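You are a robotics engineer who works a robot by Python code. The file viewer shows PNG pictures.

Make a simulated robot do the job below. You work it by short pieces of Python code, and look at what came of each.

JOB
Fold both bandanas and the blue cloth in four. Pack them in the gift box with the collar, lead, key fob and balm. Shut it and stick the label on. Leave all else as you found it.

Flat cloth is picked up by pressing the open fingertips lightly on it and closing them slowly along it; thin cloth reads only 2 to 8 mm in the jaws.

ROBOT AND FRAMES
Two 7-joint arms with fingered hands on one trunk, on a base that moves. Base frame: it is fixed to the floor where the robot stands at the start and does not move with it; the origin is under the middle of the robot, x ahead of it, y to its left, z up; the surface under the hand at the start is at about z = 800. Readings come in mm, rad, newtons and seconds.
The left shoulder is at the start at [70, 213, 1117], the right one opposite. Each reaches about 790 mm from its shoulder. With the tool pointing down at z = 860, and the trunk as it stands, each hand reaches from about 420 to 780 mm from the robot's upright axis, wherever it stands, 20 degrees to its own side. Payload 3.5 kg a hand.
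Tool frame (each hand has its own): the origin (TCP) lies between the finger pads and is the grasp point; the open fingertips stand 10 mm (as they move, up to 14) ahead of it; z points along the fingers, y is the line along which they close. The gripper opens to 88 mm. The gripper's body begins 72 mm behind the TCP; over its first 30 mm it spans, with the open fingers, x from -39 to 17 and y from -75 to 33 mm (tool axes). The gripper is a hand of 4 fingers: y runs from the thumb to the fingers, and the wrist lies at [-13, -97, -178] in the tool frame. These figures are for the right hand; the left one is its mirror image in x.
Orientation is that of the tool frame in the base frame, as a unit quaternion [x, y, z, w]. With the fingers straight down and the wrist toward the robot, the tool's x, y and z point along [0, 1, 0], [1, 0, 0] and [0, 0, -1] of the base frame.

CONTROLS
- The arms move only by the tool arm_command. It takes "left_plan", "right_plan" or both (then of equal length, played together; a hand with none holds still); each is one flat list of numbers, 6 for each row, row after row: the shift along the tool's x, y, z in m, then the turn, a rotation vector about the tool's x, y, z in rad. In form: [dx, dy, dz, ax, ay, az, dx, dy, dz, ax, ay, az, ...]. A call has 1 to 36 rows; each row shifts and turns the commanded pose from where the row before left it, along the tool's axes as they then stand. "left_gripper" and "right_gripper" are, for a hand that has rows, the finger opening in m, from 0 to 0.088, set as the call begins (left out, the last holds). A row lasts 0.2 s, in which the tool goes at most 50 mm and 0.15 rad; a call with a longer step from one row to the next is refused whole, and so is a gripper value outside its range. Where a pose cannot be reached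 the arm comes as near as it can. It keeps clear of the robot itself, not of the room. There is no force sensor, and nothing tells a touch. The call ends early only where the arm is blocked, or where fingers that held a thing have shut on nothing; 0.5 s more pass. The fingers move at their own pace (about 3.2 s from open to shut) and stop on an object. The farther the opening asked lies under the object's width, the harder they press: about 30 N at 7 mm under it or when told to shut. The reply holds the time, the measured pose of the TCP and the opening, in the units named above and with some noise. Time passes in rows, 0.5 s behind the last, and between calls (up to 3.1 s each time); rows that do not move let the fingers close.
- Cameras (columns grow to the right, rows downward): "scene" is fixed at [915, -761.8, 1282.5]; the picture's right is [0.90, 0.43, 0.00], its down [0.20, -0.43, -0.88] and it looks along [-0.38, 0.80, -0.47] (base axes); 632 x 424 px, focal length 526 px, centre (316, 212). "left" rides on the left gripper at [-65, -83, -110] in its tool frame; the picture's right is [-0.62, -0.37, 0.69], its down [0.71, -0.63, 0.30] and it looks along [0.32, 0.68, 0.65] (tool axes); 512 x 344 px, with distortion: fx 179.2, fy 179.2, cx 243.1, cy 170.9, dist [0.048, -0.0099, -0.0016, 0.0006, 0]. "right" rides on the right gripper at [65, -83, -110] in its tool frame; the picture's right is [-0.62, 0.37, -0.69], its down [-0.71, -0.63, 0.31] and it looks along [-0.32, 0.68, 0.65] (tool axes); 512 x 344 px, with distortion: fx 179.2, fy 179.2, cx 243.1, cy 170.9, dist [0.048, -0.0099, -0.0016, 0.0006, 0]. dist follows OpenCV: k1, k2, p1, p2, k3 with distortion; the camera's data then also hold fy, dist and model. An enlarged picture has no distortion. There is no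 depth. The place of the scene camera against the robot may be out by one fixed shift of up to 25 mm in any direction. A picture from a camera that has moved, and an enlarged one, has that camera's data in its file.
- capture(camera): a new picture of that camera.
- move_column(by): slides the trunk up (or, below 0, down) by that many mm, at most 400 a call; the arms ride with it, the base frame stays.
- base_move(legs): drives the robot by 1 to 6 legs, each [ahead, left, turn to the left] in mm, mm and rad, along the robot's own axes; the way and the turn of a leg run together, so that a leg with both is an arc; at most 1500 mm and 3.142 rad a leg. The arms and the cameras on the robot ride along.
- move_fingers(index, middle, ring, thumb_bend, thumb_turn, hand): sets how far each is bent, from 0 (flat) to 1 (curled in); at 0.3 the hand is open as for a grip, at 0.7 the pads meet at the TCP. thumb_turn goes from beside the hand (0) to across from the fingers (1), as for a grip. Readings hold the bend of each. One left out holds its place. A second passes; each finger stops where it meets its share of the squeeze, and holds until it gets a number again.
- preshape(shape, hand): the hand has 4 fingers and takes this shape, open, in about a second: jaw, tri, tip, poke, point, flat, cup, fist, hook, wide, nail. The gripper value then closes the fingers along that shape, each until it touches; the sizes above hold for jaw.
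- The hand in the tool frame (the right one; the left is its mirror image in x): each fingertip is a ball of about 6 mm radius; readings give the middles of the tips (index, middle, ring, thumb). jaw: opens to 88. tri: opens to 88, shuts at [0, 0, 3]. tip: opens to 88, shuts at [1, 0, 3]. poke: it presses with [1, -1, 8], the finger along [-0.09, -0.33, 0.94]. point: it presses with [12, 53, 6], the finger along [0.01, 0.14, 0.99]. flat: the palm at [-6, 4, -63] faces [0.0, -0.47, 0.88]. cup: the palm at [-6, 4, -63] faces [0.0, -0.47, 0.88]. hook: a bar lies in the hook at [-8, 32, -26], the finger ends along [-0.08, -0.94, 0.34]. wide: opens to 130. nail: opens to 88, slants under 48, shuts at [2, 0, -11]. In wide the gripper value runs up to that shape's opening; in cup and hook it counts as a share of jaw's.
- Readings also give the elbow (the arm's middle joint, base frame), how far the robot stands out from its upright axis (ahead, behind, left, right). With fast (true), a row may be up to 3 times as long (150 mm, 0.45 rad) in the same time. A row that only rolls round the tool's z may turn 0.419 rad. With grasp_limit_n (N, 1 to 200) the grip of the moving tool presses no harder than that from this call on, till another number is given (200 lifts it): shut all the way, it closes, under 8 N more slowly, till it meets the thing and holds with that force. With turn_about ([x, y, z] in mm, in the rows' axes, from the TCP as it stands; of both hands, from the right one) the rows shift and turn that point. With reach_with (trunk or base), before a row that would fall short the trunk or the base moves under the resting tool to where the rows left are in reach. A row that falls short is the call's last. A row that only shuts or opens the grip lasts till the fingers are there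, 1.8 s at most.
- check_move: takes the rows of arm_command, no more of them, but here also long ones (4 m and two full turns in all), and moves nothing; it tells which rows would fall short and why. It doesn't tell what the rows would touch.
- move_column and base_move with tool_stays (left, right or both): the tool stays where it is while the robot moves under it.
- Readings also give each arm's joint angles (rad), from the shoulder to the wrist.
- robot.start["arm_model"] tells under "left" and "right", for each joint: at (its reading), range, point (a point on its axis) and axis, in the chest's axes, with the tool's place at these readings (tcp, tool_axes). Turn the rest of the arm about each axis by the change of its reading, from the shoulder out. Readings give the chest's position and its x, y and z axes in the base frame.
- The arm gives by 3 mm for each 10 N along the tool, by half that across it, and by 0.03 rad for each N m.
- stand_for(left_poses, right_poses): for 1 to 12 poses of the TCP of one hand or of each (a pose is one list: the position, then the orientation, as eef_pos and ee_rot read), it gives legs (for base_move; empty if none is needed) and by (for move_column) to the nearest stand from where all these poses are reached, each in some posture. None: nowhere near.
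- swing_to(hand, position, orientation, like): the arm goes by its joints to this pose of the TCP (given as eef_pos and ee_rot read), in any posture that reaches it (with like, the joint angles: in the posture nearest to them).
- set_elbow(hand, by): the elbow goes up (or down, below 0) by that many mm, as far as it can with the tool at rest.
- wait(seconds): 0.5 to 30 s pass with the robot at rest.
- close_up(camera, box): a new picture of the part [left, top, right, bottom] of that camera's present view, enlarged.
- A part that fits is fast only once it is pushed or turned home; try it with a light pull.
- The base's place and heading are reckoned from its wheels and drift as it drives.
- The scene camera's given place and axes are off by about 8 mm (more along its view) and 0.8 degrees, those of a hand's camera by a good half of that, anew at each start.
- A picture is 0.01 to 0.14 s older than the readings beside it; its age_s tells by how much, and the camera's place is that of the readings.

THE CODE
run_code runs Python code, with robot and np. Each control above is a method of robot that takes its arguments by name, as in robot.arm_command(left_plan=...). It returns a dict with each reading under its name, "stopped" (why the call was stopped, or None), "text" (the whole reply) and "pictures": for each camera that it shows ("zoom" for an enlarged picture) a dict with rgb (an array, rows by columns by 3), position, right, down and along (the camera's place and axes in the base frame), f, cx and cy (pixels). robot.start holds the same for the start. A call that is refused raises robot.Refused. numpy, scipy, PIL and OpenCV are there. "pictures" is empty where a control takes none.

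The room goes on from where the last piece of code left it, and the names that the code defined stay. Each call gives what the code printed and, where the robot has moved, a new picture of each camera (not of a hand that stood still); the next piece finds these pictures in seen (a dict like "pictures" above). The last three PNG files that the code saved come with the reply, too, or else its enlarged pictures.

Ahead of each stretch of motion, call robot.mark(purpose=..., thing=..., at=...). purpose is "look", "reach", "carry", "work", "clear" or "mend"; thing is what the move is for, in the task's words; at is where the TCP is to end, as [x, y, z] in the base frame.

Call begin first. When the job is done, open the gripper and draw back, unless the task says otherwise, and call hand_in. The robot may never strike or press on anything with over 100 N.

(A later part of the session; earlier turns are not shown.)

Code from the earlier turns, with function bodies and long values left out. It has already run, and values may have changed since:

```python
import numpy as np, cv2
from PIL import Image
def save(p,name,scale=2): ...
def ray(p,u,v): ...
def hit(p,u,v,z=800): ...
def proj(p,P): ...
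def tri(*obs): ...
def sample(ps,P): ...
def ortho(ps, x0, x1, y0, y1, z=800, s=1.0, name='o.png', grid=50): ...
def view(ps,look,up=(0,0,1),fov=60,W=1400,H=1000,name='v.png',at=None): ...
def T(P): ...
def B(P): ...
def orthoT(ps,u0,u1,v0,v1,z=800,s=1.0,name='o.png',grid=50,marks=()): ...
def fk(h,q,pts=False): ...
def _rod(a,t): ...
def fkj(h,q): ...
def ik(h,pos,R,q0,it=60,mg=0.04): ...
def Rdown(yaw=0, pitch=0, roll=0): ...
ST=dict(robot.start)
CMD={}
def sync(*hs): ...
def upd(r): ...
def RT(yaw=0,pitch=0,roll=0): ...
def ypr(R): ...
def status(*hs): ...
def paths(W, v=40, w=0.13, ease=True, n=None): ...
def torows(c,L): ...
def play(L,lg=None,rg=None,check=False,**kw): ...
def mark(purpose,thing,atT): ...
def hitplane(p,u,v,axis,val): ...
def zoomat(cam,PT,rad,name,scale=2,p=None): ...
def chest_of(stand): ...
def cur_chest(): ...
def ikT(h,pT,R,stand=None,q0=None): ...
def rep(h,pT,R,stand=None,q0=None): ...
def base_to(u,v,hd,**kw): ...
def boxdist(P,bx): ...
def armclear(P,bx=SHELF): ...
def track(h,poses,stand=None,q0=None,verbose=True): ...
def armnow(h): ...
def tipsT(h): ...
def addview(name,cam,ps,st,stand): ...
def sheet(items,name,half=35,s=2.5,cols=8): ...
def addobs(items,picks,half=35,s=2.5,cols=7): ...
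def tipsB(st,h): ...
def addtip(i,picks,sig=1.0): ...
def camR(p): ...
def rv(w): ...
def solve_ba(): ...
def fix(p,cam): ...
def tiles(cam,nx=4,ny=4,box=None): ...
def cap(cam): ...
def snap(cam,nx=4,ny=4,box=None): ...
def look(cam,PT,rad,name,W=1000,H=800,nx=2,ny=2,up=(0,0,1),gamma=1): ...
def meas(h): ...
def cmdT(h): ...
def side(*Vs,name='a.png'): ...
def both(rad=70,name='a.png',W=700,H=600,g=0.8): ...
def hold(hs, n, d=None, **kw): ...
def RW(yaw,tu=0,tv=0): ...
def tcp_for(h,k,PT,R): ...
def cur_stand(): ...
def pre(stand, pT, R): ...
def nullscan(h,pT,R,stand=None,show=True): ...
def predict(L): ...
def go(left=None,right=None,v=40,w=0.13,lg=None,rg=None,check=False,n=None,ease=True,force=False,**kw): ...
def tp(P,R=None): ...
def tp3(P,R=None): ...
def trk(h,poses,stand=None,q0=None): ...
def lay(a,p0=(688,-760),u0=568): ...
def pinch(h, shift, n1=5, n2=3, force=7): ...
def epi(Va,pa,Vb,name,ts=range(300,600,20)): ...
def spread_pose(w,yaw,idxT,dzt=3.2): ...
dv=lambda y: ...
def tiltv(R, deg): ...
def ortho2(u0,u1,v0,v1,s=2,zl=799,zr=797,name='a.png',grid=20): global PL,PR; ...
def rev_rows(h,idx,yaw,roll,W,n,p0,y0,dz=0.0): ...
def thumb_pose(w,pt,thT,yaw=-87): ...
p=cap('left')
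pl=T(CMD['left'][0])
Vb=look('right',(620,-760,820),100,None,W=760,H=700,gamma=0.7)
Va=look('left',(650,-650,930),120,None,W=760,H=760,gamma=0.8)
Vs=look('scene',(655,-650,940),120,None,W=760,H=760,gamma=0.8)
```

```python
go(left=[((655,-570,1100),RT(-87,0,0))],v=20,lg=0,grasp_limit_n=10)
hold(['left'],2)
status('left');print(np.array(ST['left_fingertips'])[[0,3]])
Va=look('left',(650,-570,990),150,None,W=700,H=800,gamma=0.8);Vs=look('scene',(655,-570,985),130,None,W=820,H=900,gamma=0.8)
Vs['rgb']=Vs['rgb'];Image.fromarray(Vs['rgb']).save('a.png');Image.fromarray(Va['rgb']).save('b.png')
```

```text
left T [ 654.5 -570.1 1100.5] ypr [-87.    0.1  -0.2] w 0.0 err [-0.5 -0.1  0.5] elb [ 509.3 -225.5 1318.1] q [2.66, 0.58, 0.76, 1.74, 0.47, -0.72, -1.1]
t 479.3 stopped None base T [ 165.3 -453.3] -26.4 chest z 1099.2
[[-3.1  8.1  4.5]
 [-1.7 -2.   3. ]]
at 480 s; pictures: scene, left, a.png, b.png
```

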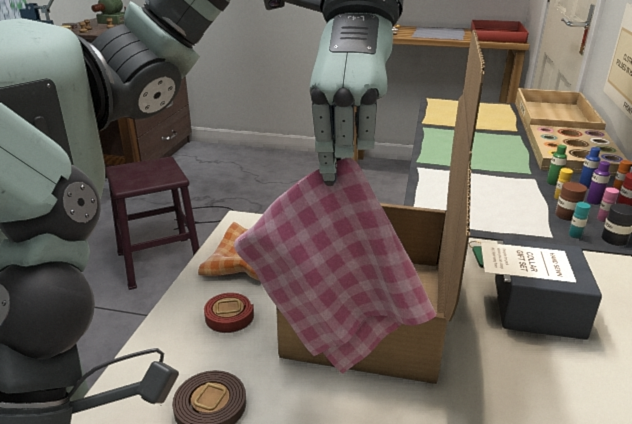

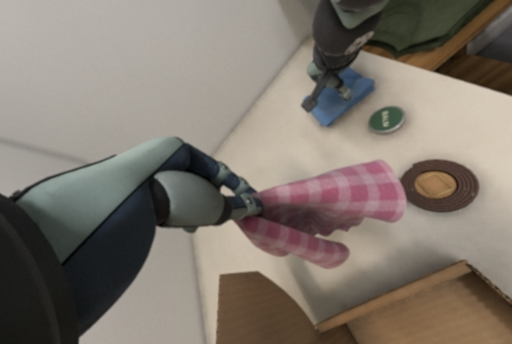

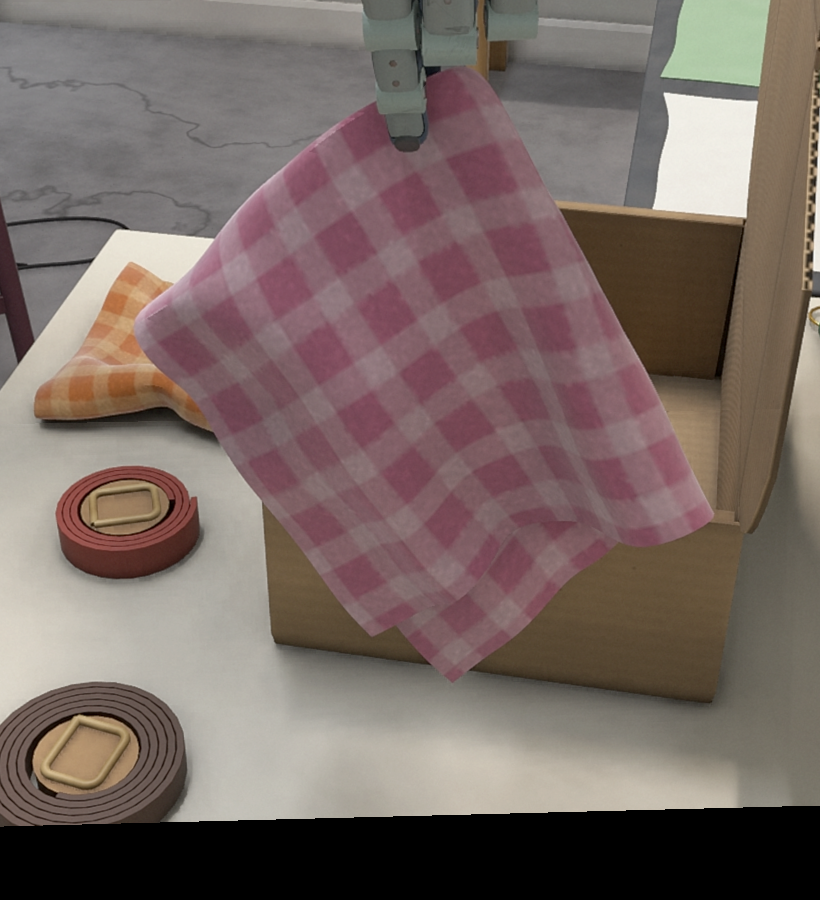

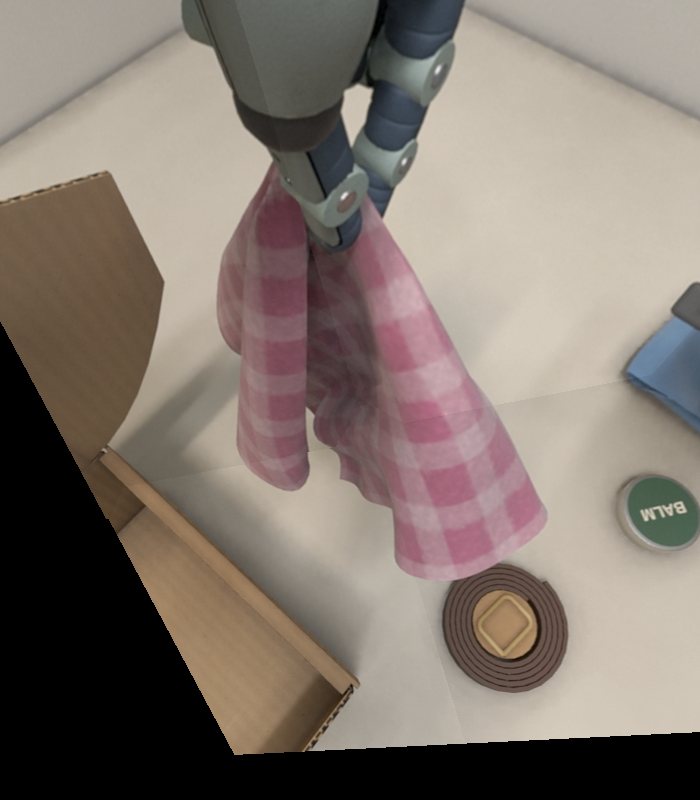

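```python
Va=look('left',(645,-560,1010),95,'a.png',W=1100,H=1000,gamma=0.6,nx=3,ny=3)
o=np.array(Va['position']);print(T(o));P0=meas('left')[0]
def sph(V,x,y,c,r):
    o,d=ray(V,x,y);b=d@(o-c);D=b*b-((o-c)@(o-c)-r*r)
    return [T(o+d*(-b+s*np.sqrt(D))).round() for s in (-1,1)] if D>0 else None
for px in ((373,637),(453,683),(712,518),(137,328),(490,80)):
    o_,d_=ray(Vs,*px);oT=T(o_);dT=T(o_+d_*1000)-oT;t=(-580-oT[1])/dT[1];print(px,(oT+dT*t).round())
```

```text
[ 586.6 -494.6 1206.5]
(373, 637) [ 644. -580.  911.]
(453, 683) [ 672. -580.  894.]
(712, 518) [ 751. -580.  980.]
(137, 328) [ 573. -580. 1027.]
(490, 80) [ 678. -580. 1115.]
at 480 s; pictures: a.png
```

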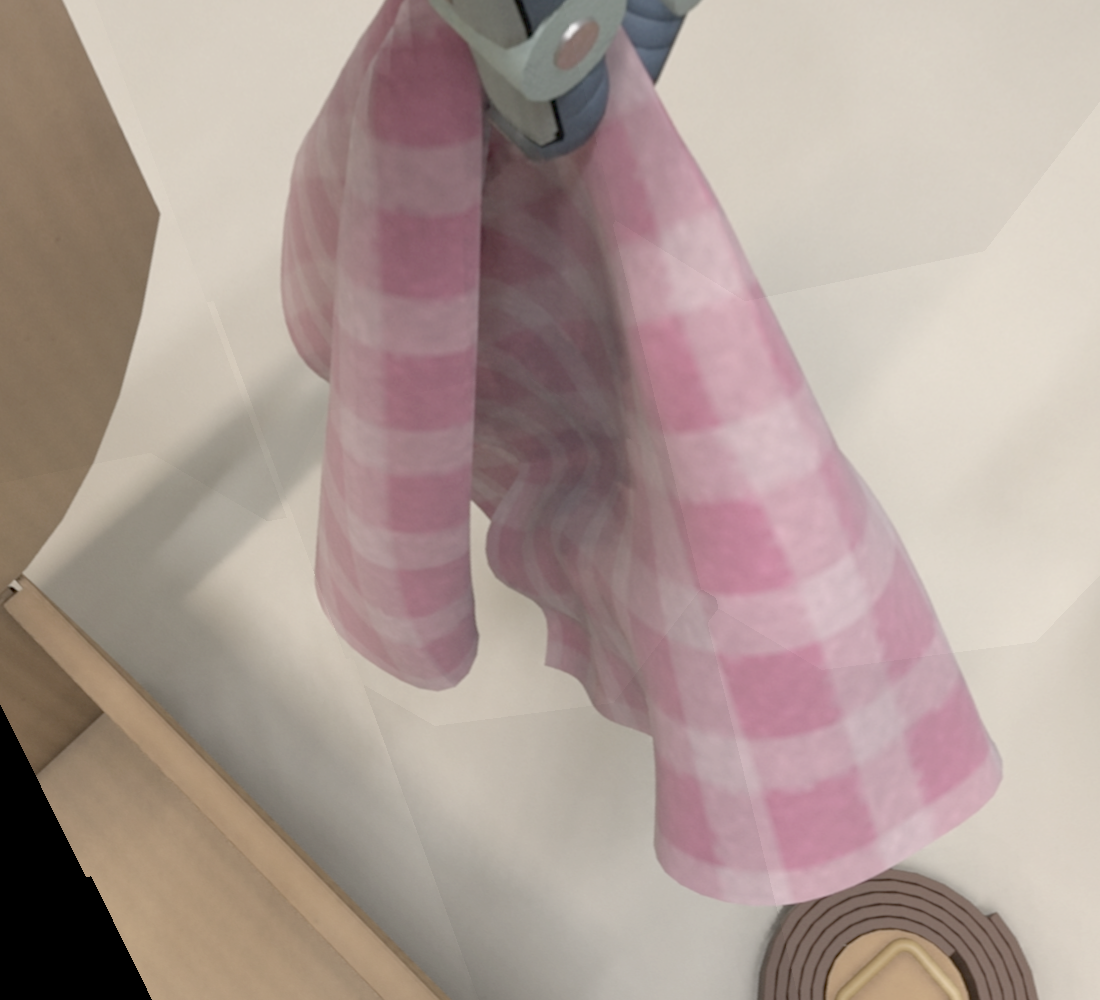

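```python
ap=B([676,-568,1112])
for nm,px,r in (('F3',(440,688),140),('F3b',(320,590),140),('F2',(300,340),150),('F1',(780,903),130),('F1r',(1000,770),130),('F1l',(658,860),135),('corner',(547,663),200)):
    print(nm,sph(Va,*px,ap,r))
p=snap('left',3,3);orthoT(p,540,860,-700,-440,z=797,s=2.5,name='a.png',grid=20);
```

```text
F3 [array([ 589., -496., 1195.]), array([ 643., -527.,  982.])]
F3b [array([ 591., -496., 1196.]), array([ 675., -526.,  978.])]
F2 [array([ 586., -494., 1207.]), array([ 724., -565.,  970.])]
F1 [array([ 585., -501., 1176.]), array([ 576., -528., 1039.])]
F1r [array([ 583., -506., 1178.]), array([ 566., -559., 1044.])]
F1l [array([ 587., -498., 1186.]), array([ 592., -525., 1015.])]
corner [array([ 575., -482., 1262.]), array([ 645., -559.,  915.])]
at 480 s; pictures: a.png
```

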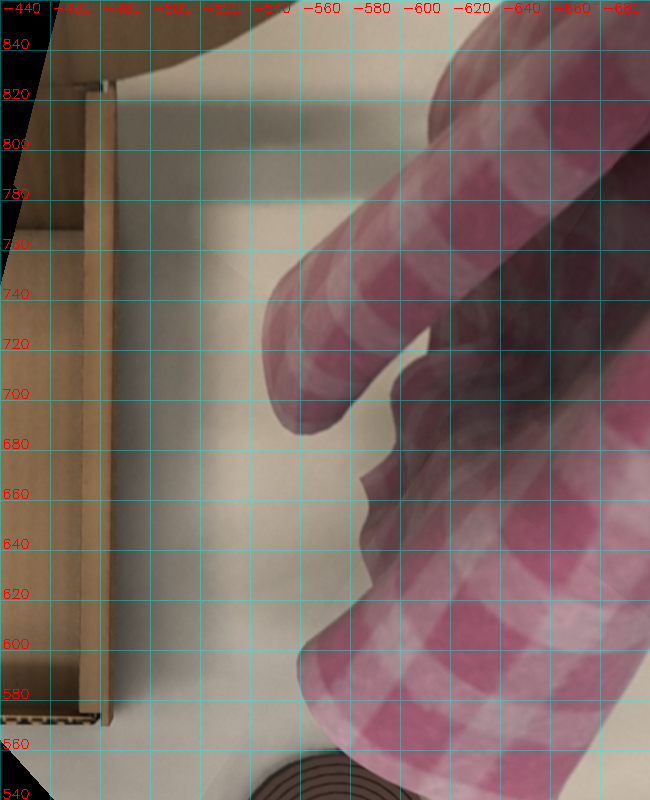

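```python
for yw in (-45,-60):
    print(yw);trk('left',[((650,-590,1140),RT(yw,0,0))])
    for ro in (55,70):
        Rr=RT(yw,0,ro);c=np.array([668,-585,945.]);zT=T(Rr[:,2])
        trk('right',[((500,-770,930),RT(-70,0,20)),(c-110*zT,Rr),(c,Rr)])
```

```text
-45
   l [ 650 -590 1140] [-45.  -0.   0.] OK q 2.78 0.37 0.84 1.76 0.78 -0.49 -0.42 elb [ 467. -265. 1357.] j5 [ 536. -478. 1350.] {'shelf': 403, 'wing': 181, 'lid': 119} cam [ 545. -577. 1250.]
   r [ 500 -770  930] [-70.  -0.  20.] OK q 2.50 0.17 0.78 2.39 1.06 0.24 1.29 elb [ 294. -786. 1324.] j5 [ 381. -669. 1154.] {'shelf': 111, 'wing': 326, 'lid': 363} cam [ 494. -684. 1056.]
   r [ 604. -649. 1008.] [-45.  -0.  55.] OK q 2.34 0.42 0.93 2.29 0.56 0.70 0.79 elb [ 282. -857. 1281.] j5 [ 399. -707. 1164.] {'shelf': 96, 'wing': 306, 'lid': 353} cam [ 508. -627. 1124.]
   r [ 668. -585.  945.] [-45.  -0.  55.] OK q 2.10 0.09 0.95 1.99 0.55 0.79 0.85 elb [ 370. -792. 1236.] j5 [ 469. -642. 1103.] {'shelf': 98, 'wing': 227, 'lid': 265} cam [ 572. -564. 1061.]
   r [ 500 -770  930] [-70.  -0.  20.] OK q 2.50 0.17 0.78 2.39 1.06 0.24 1.29 elb [ 294. -786. 1324.] j5 [ 381. -669. 1154.] {'shelf': 111, 'wing': 326, 'lid': 363} cam [ 494. -684. 1056.]
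   r [ 595. -658.  983.] [-45.  -0.  70.] OK q 1.94 0.70 0.87 2.35 -0.20 0.94 -0.01 elb [ 266. -931. 1169.] j5 [ 374. -772. 1055.] {'shelf': 0, 'wing': 331, 'lid': 380} cam [ 479. -657. 1081.]
   r [ 668. -585.  945.] [-45.  -0.  70.] OK q 1.77 0.33 1.01 2.03 -0.06 1.02 0.17 elb [ 359. -865. 1140.] j5 [ 454. -698. 1027.] {'shelf': 0, 'wing': 238, 'lid': 278} cam [ 552. -584. 1044.]
-60
   l [ 650 -590 1140] [-60.  -0.   0.] OK q 2.75 0.44 0.83 1.73 0.66 -0.57 -0.66 elb [ 481. -250. 1346.] j5 [ 561. -459. 1348.] {'shelf': 417, 'wing': 180, 'lid': 117} cam [ 552. -551. 1250.]
   r [ 500 -770  930] [-70.  -0.  20.] OK q 2.50 0.17 0.78 2.39 1.06 0.24 1.29 elb [ 294. -786. 1324.] j5 [ 381. -669. 1154.] {'shelf': 111, 'wing': 326, 'lid': 363} cam [ 494. -684. 1056.]
   r [ 590. -630. 1008.] [-60.  -0.  55.] OK q 2.52 -0.04 0.99 2.34 1.04 0.63 1.72 elb [ 316. -723. 1329.] j5 [ 379. -593. 1159.] {'shelf': 122, 'wing': 311, 'lid': 342} cam [ 503. -585. 1124.]
   r [ 668. -585.  945.] [-60.  -0.  55.] OK q 2.27 -0.28 0.90 1.93 0.96 0.66 1.60 elb [ 381. -681. 1264.] j5 [ 459. -553. 1099.] {'shelf': 152, 'wing': 228, 'lid': 253} cam [ 581. -540. 1061.]
   r [ 500 -770  930] [-70.  -0.  20.] OK q 2.50 0.17 0.78 2.39 1.06 0.24 1.29 elb [ 294. -786. 1324.] j5 [ 381. -669. 1154.] {'shelf': 111, 'wing': 326, 'lid': 363} cam [ 494. -684. 1056.]
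   r [ 578. -637.  983.] [-60.  -0.  70.] NO 4/4 q 2.37 -0.36 0.80 2.41 1.43 1.01 2.55 elb [ 370. -652. 1279.] j5 [ 362. -579. 1067.] {'shelf': 103, 'wing': 334, 'lid': 368} cam [ 467. -605. 1081.]
   r [ 668. -585.  945.] [-60.  -0.  70.] NO 1/0 q 2.18 -0.36 0.81 1.95 1.08 0.96 1.96 elb [ 398. -665. 1237.] j5 [ 450. -550. 1053.] {'shelf': 158, 'wing': 240, 'lid': 266} cam [ 556. -554. 1044.]
at 480 s; pictures: none, as the robot has not moved
```

```python
Rl=RT(-55,0,0);Rr=RT(-55,0,57);ex=np.array([np.cos(np.radians(35)),np.sin(np.radians(35)),0])
c=np.array([668,-585,935.]);pre_=c-115*ex+[0,0,-5]
mark('mend','pink bandana, hanging corner',pre_)
Wl=[((652,-580,1122),RT(-70,0,0)),((650,-590,1140),Rl)]
Wr=[((505,-760,905),RT(-72,0,22)),(pre_,Rr)]
go(left=Wl,right=Wr,check=True)
go(left=Wl,right=Wr,v=25,lg=0,rg=34,grasp_limit_n=10)
hold(['left'],1);status()
Vr1=look('right',c+[0,0,25],80,None,W=760,H=800,gamma=0.7);Vs=look('scene',c+[0,0,25],80,None,W=760,H=800,gamma=0.8)
side(Vr1,Vs,name='a.png')
```

```text
left {'shelf': 411, 'wing': 175, 'lid': 113} ik miss 0
right {'shelf': 128, 'wing': 325, 'lid': 364} ik miss 0
10 rows: every row is in reach
left T [ 649.2 -590.3 1140.2] ypr [-55.1  -0.3  -0. ] w 0.0 err [-0.8 -0.3  0.2] elb [ 470.8 -254.2 1352.1] q [2.78, 0.42, 0.83, 1.76, 0.69, -0.54, -0.57]
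right T [ 574.6 -649.6  929.4] ypr [-55.1   0.   56.8] w 34.8 err [ 0.8  1.3 -0.6] elb [ 366.1 -747.5 1268.1] q [2.25, -0.06, 0.8, 2.37, 1.03, 1.03, 1.72]
t 483.1 stopped None base T [ 165.3 -453.3] -26.4 chest z 1099.2
at 483 s; pictures: scene, right, left, a.png
```

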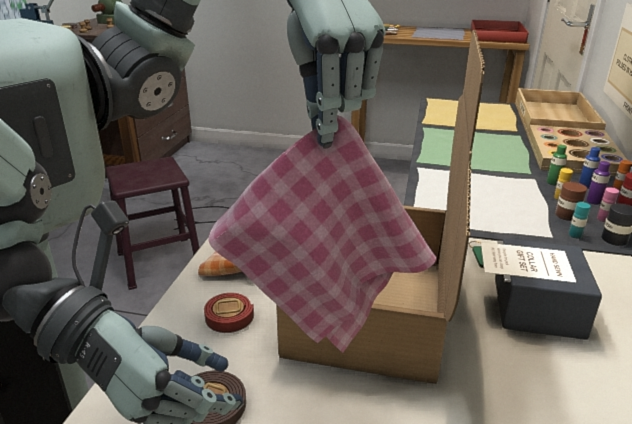

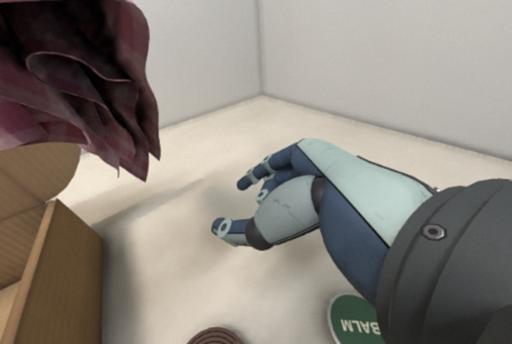

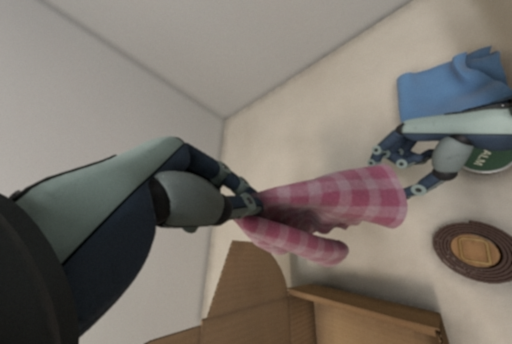

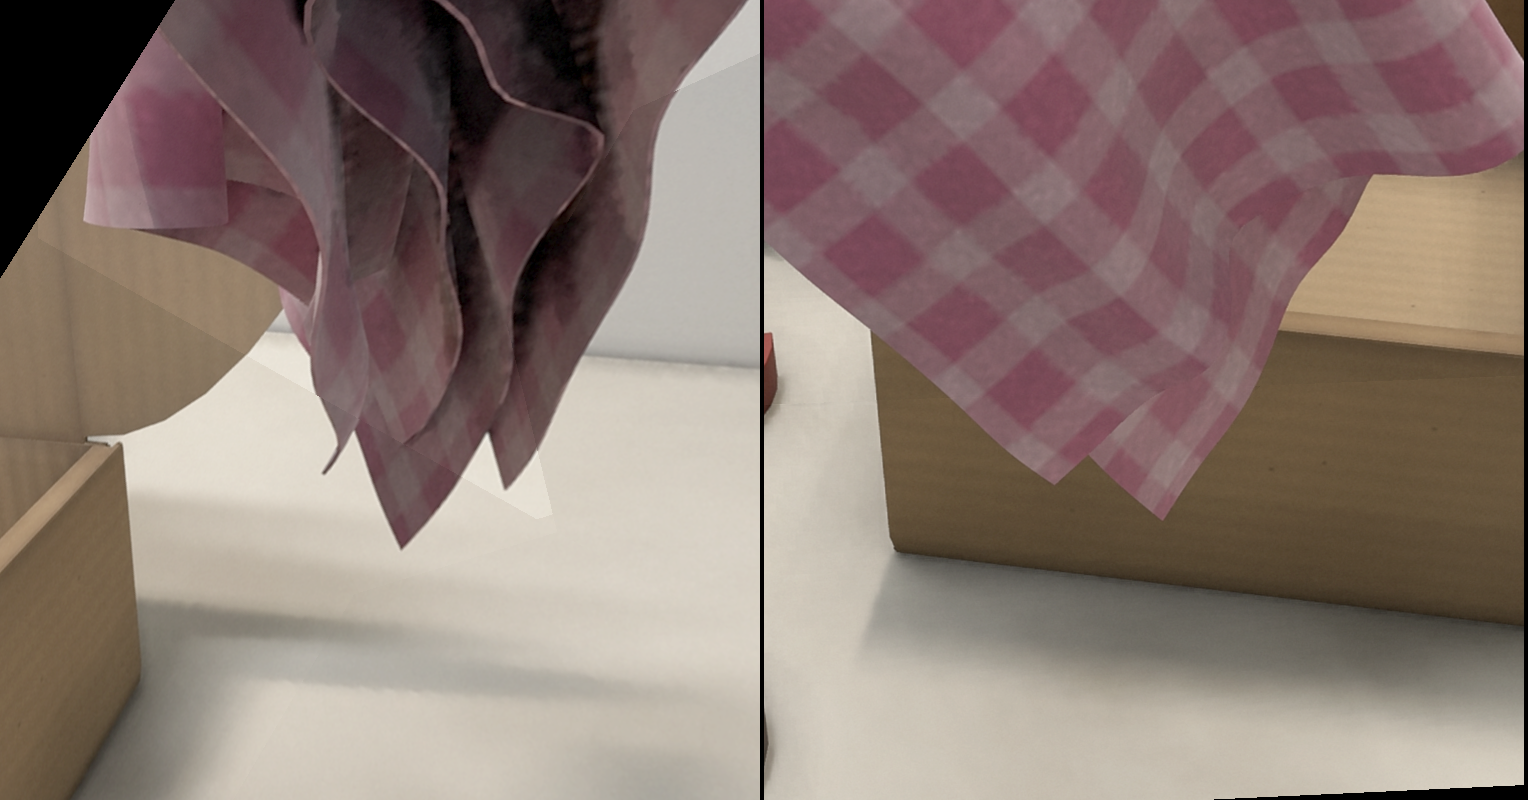

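```python
Xi,res=tri((Vr1,402,548),(Vs,1162-764,519));print('inner right',T(Xi),res)
Xo,res=tri((Vr1,506,490),(Vs,1055-764,484));print('outer right',T(Xo),res)
print(T(np.array(Vr1['position'])))
Vl=look('left',c+[0,0,25],70,'b.png',W=760,H=760,gamma=0.6)
```

```text
inner right [ 671.1 -587.6  924.8] [3.1, 3.1]
outer right [ 652.  -610.2  952.3] [3.4, 3.4]
[ 478.9 -614.8 1044. ]
at 483 s; pictures: b.png
```

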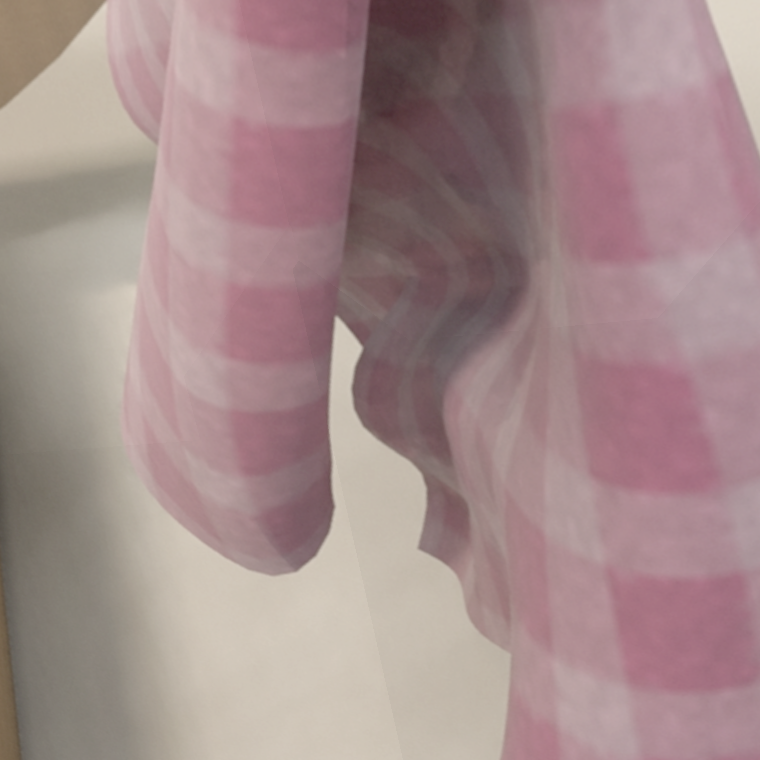

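```python
tgt=T(Xi)+[0,0,14]
p1=tcp_for('right',[0,0,3.5],tgt,Rr)
mark('mend','pink bandana, hanging corner',p1)
go(right=[(p1-38*ex+[0,0,-5],Rr)],v=16)
Vr2=look('right',tgt,55,None,W=760,H=800,gamma=0.7);Vs=look('scene',tgt-10*ex,55,None,W=760,H=800,gamma=0.8)
side(Vr2,Vs,name='a.png');status('right');print(tipsT('right')[[0,3]])
```

```text
right T [ 638.  -610.1  935.3] ypr [-55.1  -0.   57. ] w 34.8 err [ 0.4  1.  -0.4] elb [ 375.4 -734.4 1259.9] q [2.22, -0.11, 0.87, 2.11, 0.88, 0.87, 1.48]
t 485.4 stopped None base T [ 165.3 -453.3] -26.4 chest z 1099.2
[[ 653.1 -628.1  933.5]
 [ 625.1 -589.8  934.4]]
at 485 s; pictures: scene, right, a.png
```

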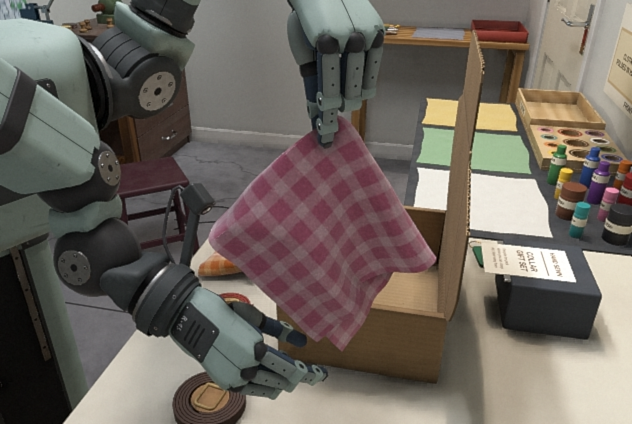

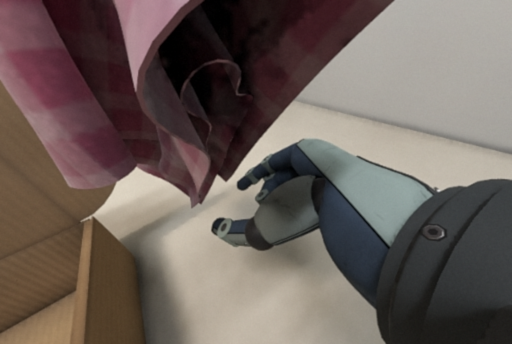

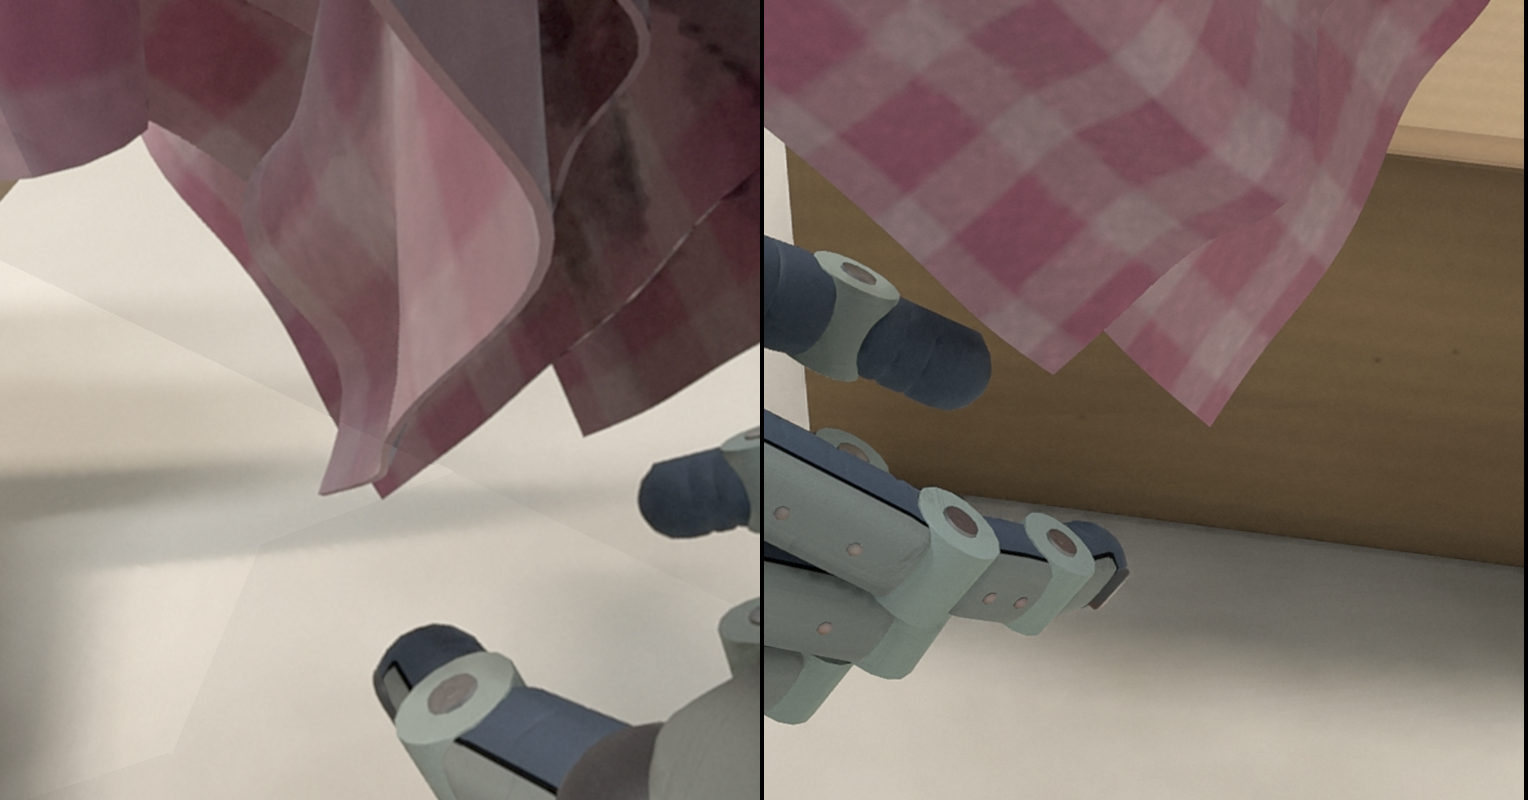

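```python
for nm,a,b in (('inner right',(402,548),(384,498)),('outer right',(506,490),(584,436)),('outer left',(324,474),(320,494))):
    X,res=tri((Vr1,*a),(Vr2,*b));print(nm,T(X),res)
tp=tipsT('right')[[0,3]];print('tips in scene',proj(Vs,B(tp))+[764,0])
# scene offset from the thumb tip
obs=(958-764,372)
o,d=ray(Vs,*obs);P=B(tp[1]);off=P-(o+d*((P-o)@d));print('scene offset',T(off))
Vs2=dict(Vs);Vs2['position']=np.array(Vs['position'])+off
for nm,a,b,c_ in (('inner right',(402,548),(384,498),(1210-764,426)),('outer right',(506,490),(584,436),(1053-764,374))):
    X,res=tri((Vr1,*a),(Vr2,*b),(Vs2,*c_));print(nm,T(X),res)
```

```text
inner right [ 667.7 -588.9  923.3] [1.3, 1.3]
outer right [ 649.4 -612.   950.3] [0.9, 0.9]
outer left [ 634.3 -578.7  958.7] [1.5, 1.5]
tips in scene [[1029.3  586.5]
 [ 896.6  375.1]]
scene offset [-8.8 -2.3 -0. ]
inner right [ 662.6 -588.8  927.7] [1.9, 1.4, 0.8]
outer right [ 643.9 -610.9  954.6] [1.9, 1.2, 0.9]
at 485 s; pictures: none, as the robot has not moved
```

```python
Rr=RT(-55,0,60);tgt=np.array([664.5,-590.5,940.])
p1=tcp_for('right',[0,-1,3.5],tgt,Rr)
go(right=[(p1+[0,0,-6]-6*ex,Rr),(p1,Rr)],v=10,rg=26)
hold(['right'],4,rg=0,grasp_limit_n=8)
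Vr3=look('right',tgt,55,None,W=760,H=800,gamma=0.7);Vs=look('scene',tgt-10*ex,55,None,W=760,H=800,gamma=0.8)
side(Vr3,Vs,name='a.png');status('right');print(np.array(ST['right_fingertips'])[[0,3]])
```

```text
right T [ 662.4 -592.   941. ] ypr [-55.   -0.1  59.9] w 0.0 err [-0.2  1.  -0.8] elb [ 383.9 -724.7 1251.9] q [2.19, -0.15, 0.89, 2.0, 0.85, 0.87, 1.45]
t 488.8 stopped None base T [ 165.3 -453.3] -26.4 chest z 1099.2
[[ 4.2  3.4  4.4]
 [-1.7 -3.1  3.4]]
at 490 s; pictures: scene, right, a.png
```

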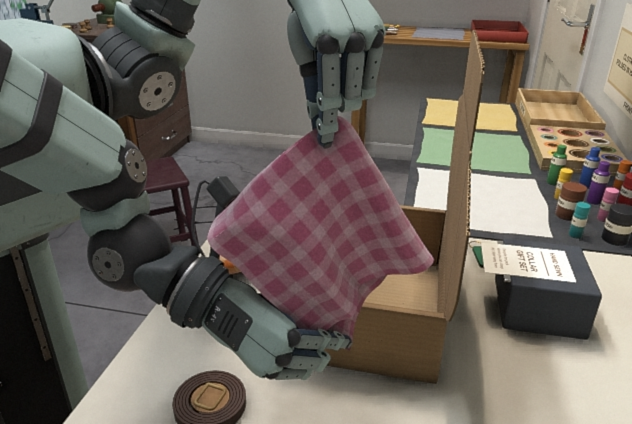

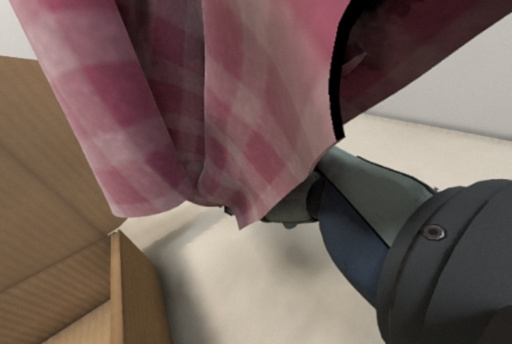

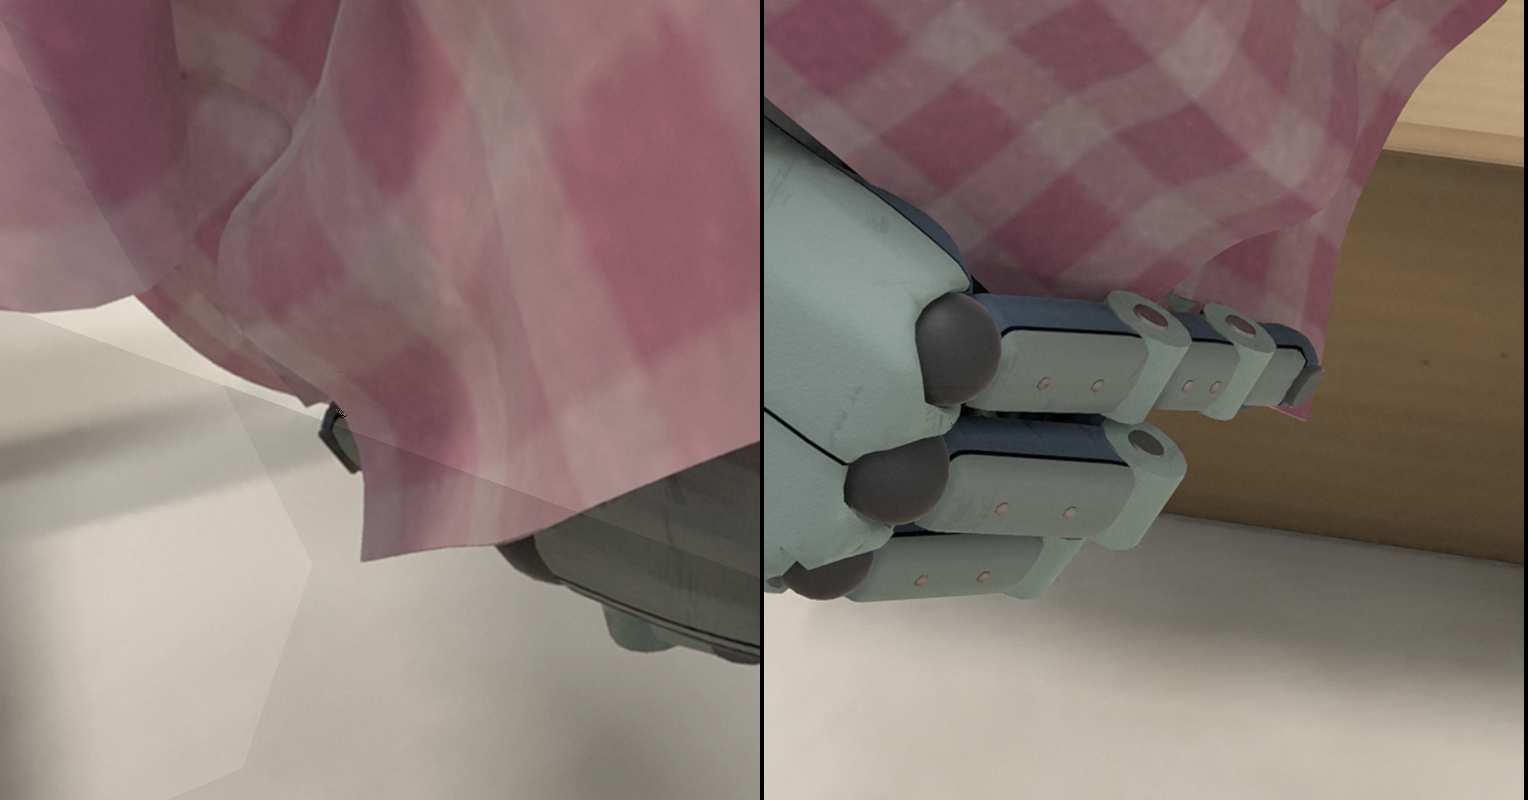

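```python
mark('mend','pink bandana, hang it by a corner',(600,-690,1150))
Wl=[((660,-580,1118),RT(-55,0,0)),((672,-568,1075),RT(-55,0,0)),((672,-560,1035),RT(-55,0,0))]
Wr=[((610,-635,965),RT(-55,0,52)),((582,-680,1050),RT(-45,0,30)),((600,-690,1140),RT(-30,0,10))]
L=paths({'left':Wl,'right':Wr},v=18)
print(min(np.linalg.norm((a[0]+a[1]@np.array([-65,-83,-110.]))-(b[0]+b[1]@np.array([65,-83,-110.]))) for a,b in zip(L['left'],L['right'])),len(L['left']),max(np.linalg.norm(a[0]-b[0]) for a,b in zip(L['left'],L['right'])))
go(left=Wl,right=Wr,v=18,check=True)
go(left=Wl,right=Wr,v=18,lg=0,rg=0,grasp_limit_n=7)
status();print(np.array(ST['right_fingertips'])[[0,3]])
Vr3=look('right',T(meas('right')[0])+[0,0,-20],70,None,W=760,H=800,gamma=0.7);Vs=look('scene',(630,-630,1030),150,None,W=760,H=800,gamma=0.8)
side(Vr3,Vs,name='a.png')
```

```text
95.53181915457809 16 194.91848900544898
left {'shelf': 412, 'wing': 139, 'lid': 120} ik miss 0
right {'shelf': 130, 'wing': 245, 'lid': 278} ik miss 0
16 rows: every row is in reach
left T [ 670.6 -560.4 1036.4] ypr [-55.2  -0.   -0.1] w 0.0 err [-1.4 -0.4  1.4] elb [ 512.5 -230.2 1316.1] q [2.64, 0.57, 0.73, 1.98, 0.62, -0.24, -0.63]
right T [ 600.2 -688.3 1140.1] ypr [-29.7  -0.   10.2] w 0.0 err [0.2 1.7 0.1] elb [ 230.3 -748.9 1369.9] q [2.79, 0.15, 0.9, 1.71, 0.82, -0.47, 0.16]
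t 493.2 stopped None base T [ 165.3 -453.3] -26.4 chest z 1099.0
[[ 2.8  1.4  3. ]
 [-3.1 -3.2  3. ]]
at 494 s; pictures: scene, right, left, a.png
```

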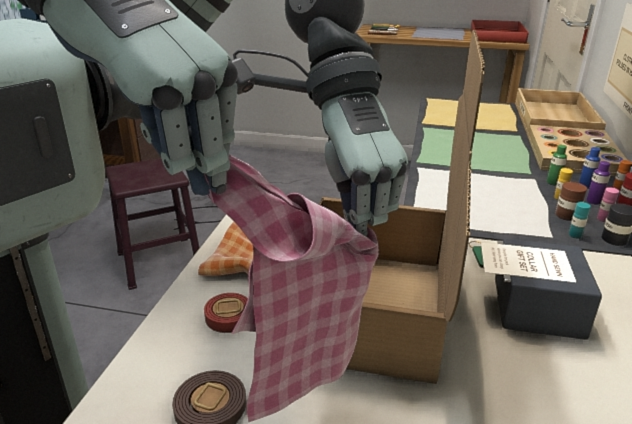

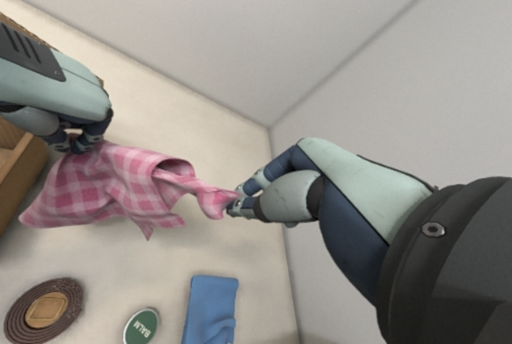

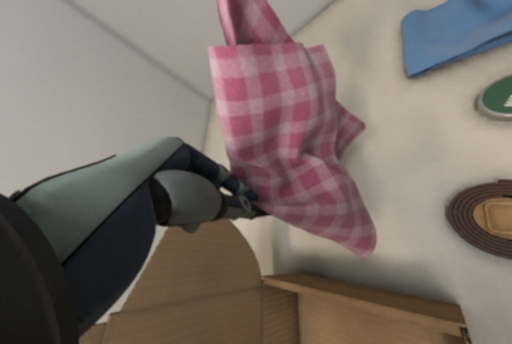

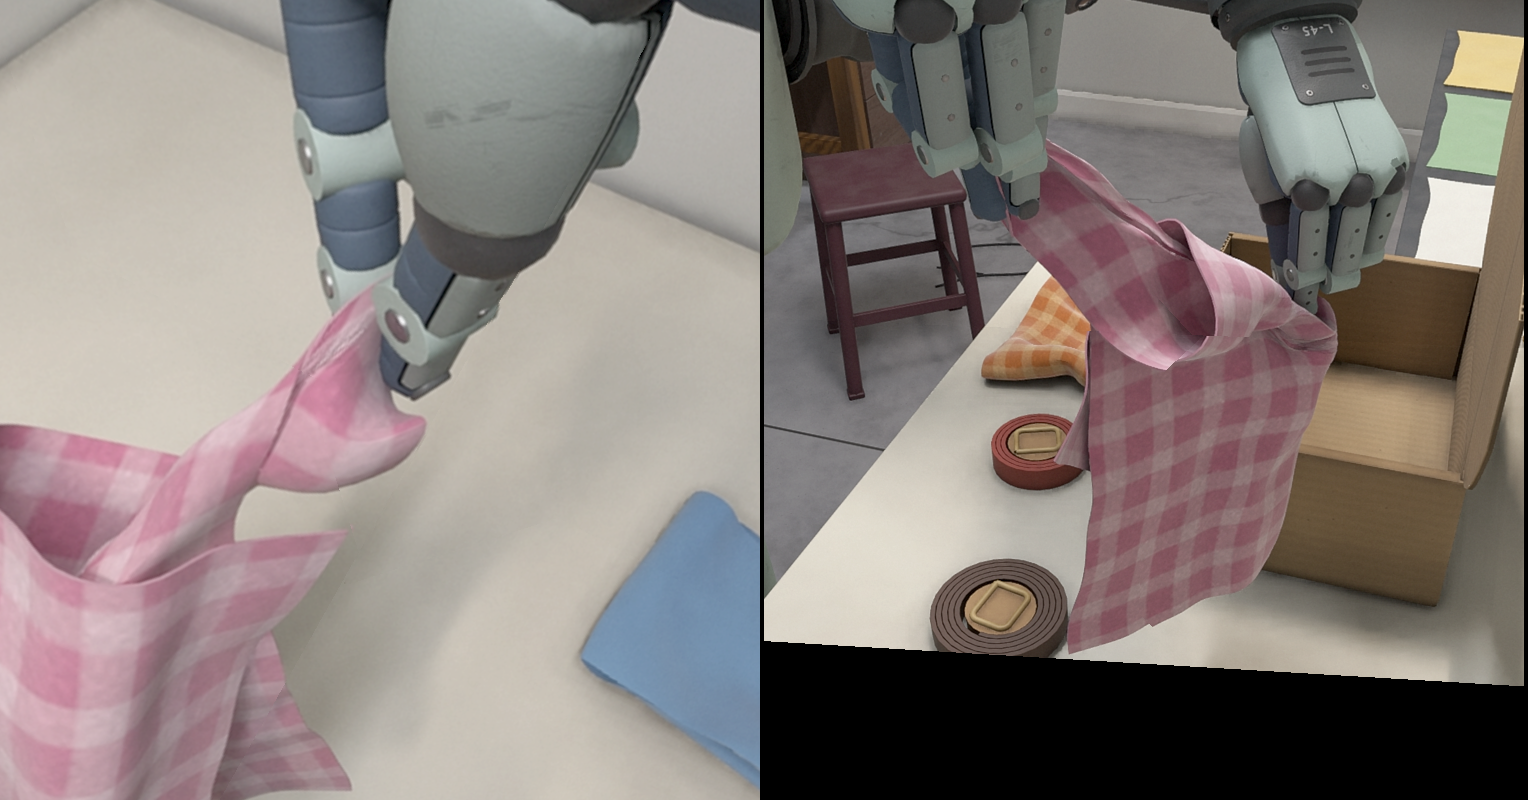

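```python
pl=T(CMD['left'][0]);prr=T(CMD['right'][0])
go(left=[(pl+[-12,-18,-5],None)],right=[(prr+[12,14,4],None)],v=8,n=4,lg=36,rg=0,grasp_limit_n=7)
go(left=[((655,-535,1060),RT(-55,0,-5)),((625,-480,1050),RT(-45,0,-15))],right=[((630,-668,1165),RT(-30,0,10)),((635,-665,1180),RT(-30,0,10))],v=18,lg=36,rg=0,grasp_limit_n=7)
hold(['left'],2)
status();print(np.array(ST['right_fingertips'])[[0,3]])
Vl=look('left',(635,-660,980),200,None,W=700,H=900,gamma=0.7);Vs=look('scene',(635,-660,1030),120,None,W=700,H=900,gamma=0.8)
side(Vl,Vs,name='a.png')
```

```text
left T [ 624.1 -480.2 1050.5] ypr [-45.  -0. -15.] w 36.0 err [-0.9 -0.2  0.5] elb [ 501.3 -113.7 1251. ] q [2.76, 1.03, 0.85, 2.23, 0.87, -0.29, -0.5]
right T [ 635.7 -664.1 1180.1] ypr [-29.7   0.   10. ] w 0.0 err [0.7 0.9 0.1] elb [ 258.7 -711.4 1366. ] q [2.76, -0.01, 0.9, 1.41, 0.85, -0.63, 0.08]
t 499.0 stopped None base T [ 165.3 -453.3] -26.4 chest z 1099.2
[[ 2.8  1.4  3. ]
 [-3.1 -3.2  3. ]]
at 500 s; pictures: scene, right, left, a.png
```

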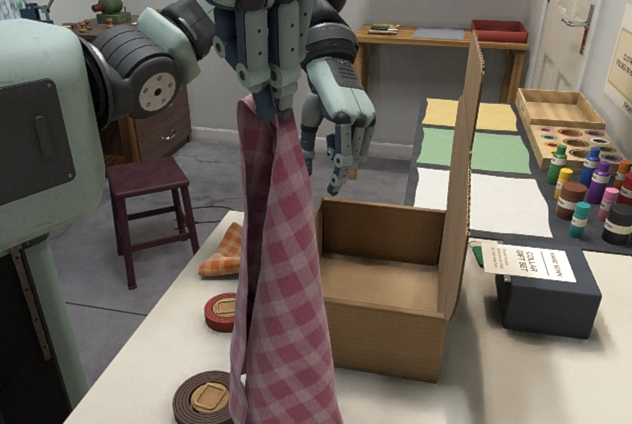

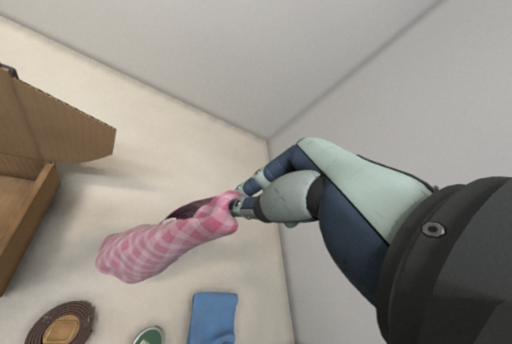

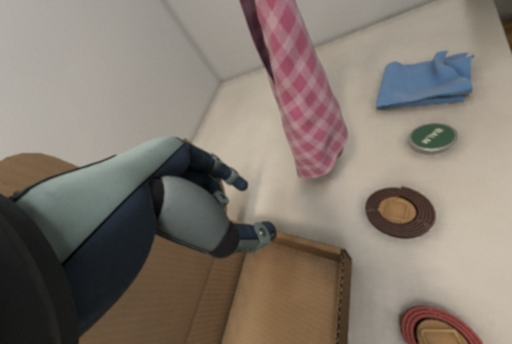

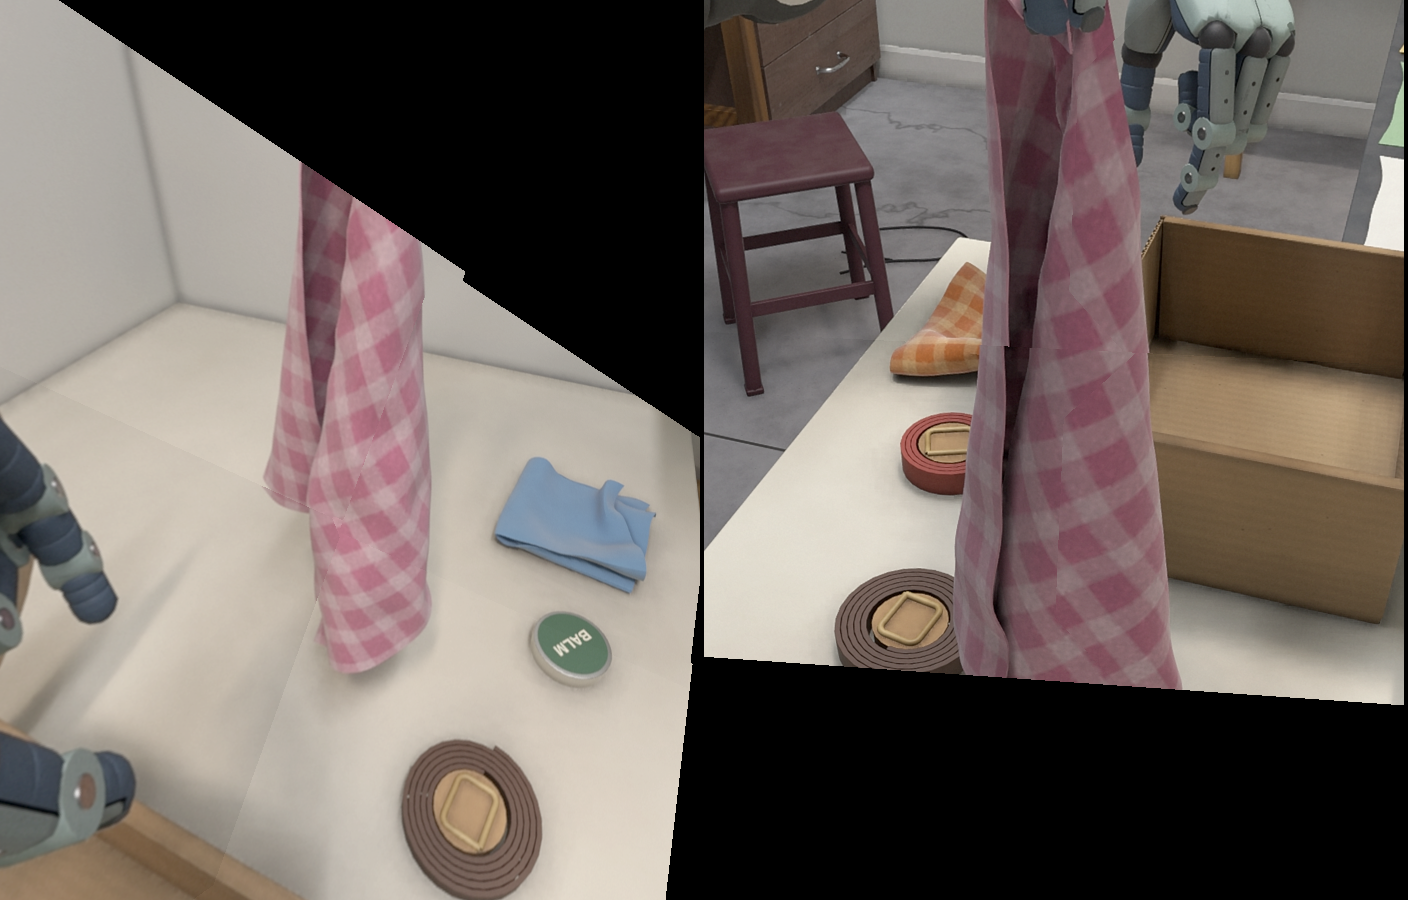

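```python
Vl=look('left',(635,-660,880),100,None,W=760,H=900,gamma=0.7);Vr=look('right',(635,-660,950),110,None,W=760,H=900,gamma=0.7,up=B([1,0,0]))
side(Vl,Vr,name='a.png')
Vs=look('scene',T(meas('right')[0])+[0,0,-20],50,'b.png',W=800,H=800,gamma=0.8)
print(T(np.array(Vl['position'])),T(np.array(Vr['position'])))
```

```text
[ 544.  -447.8 1168.8] [ 584.3 -584.7 1300.6]
at 505 s; pictures: a.png, b.png
```

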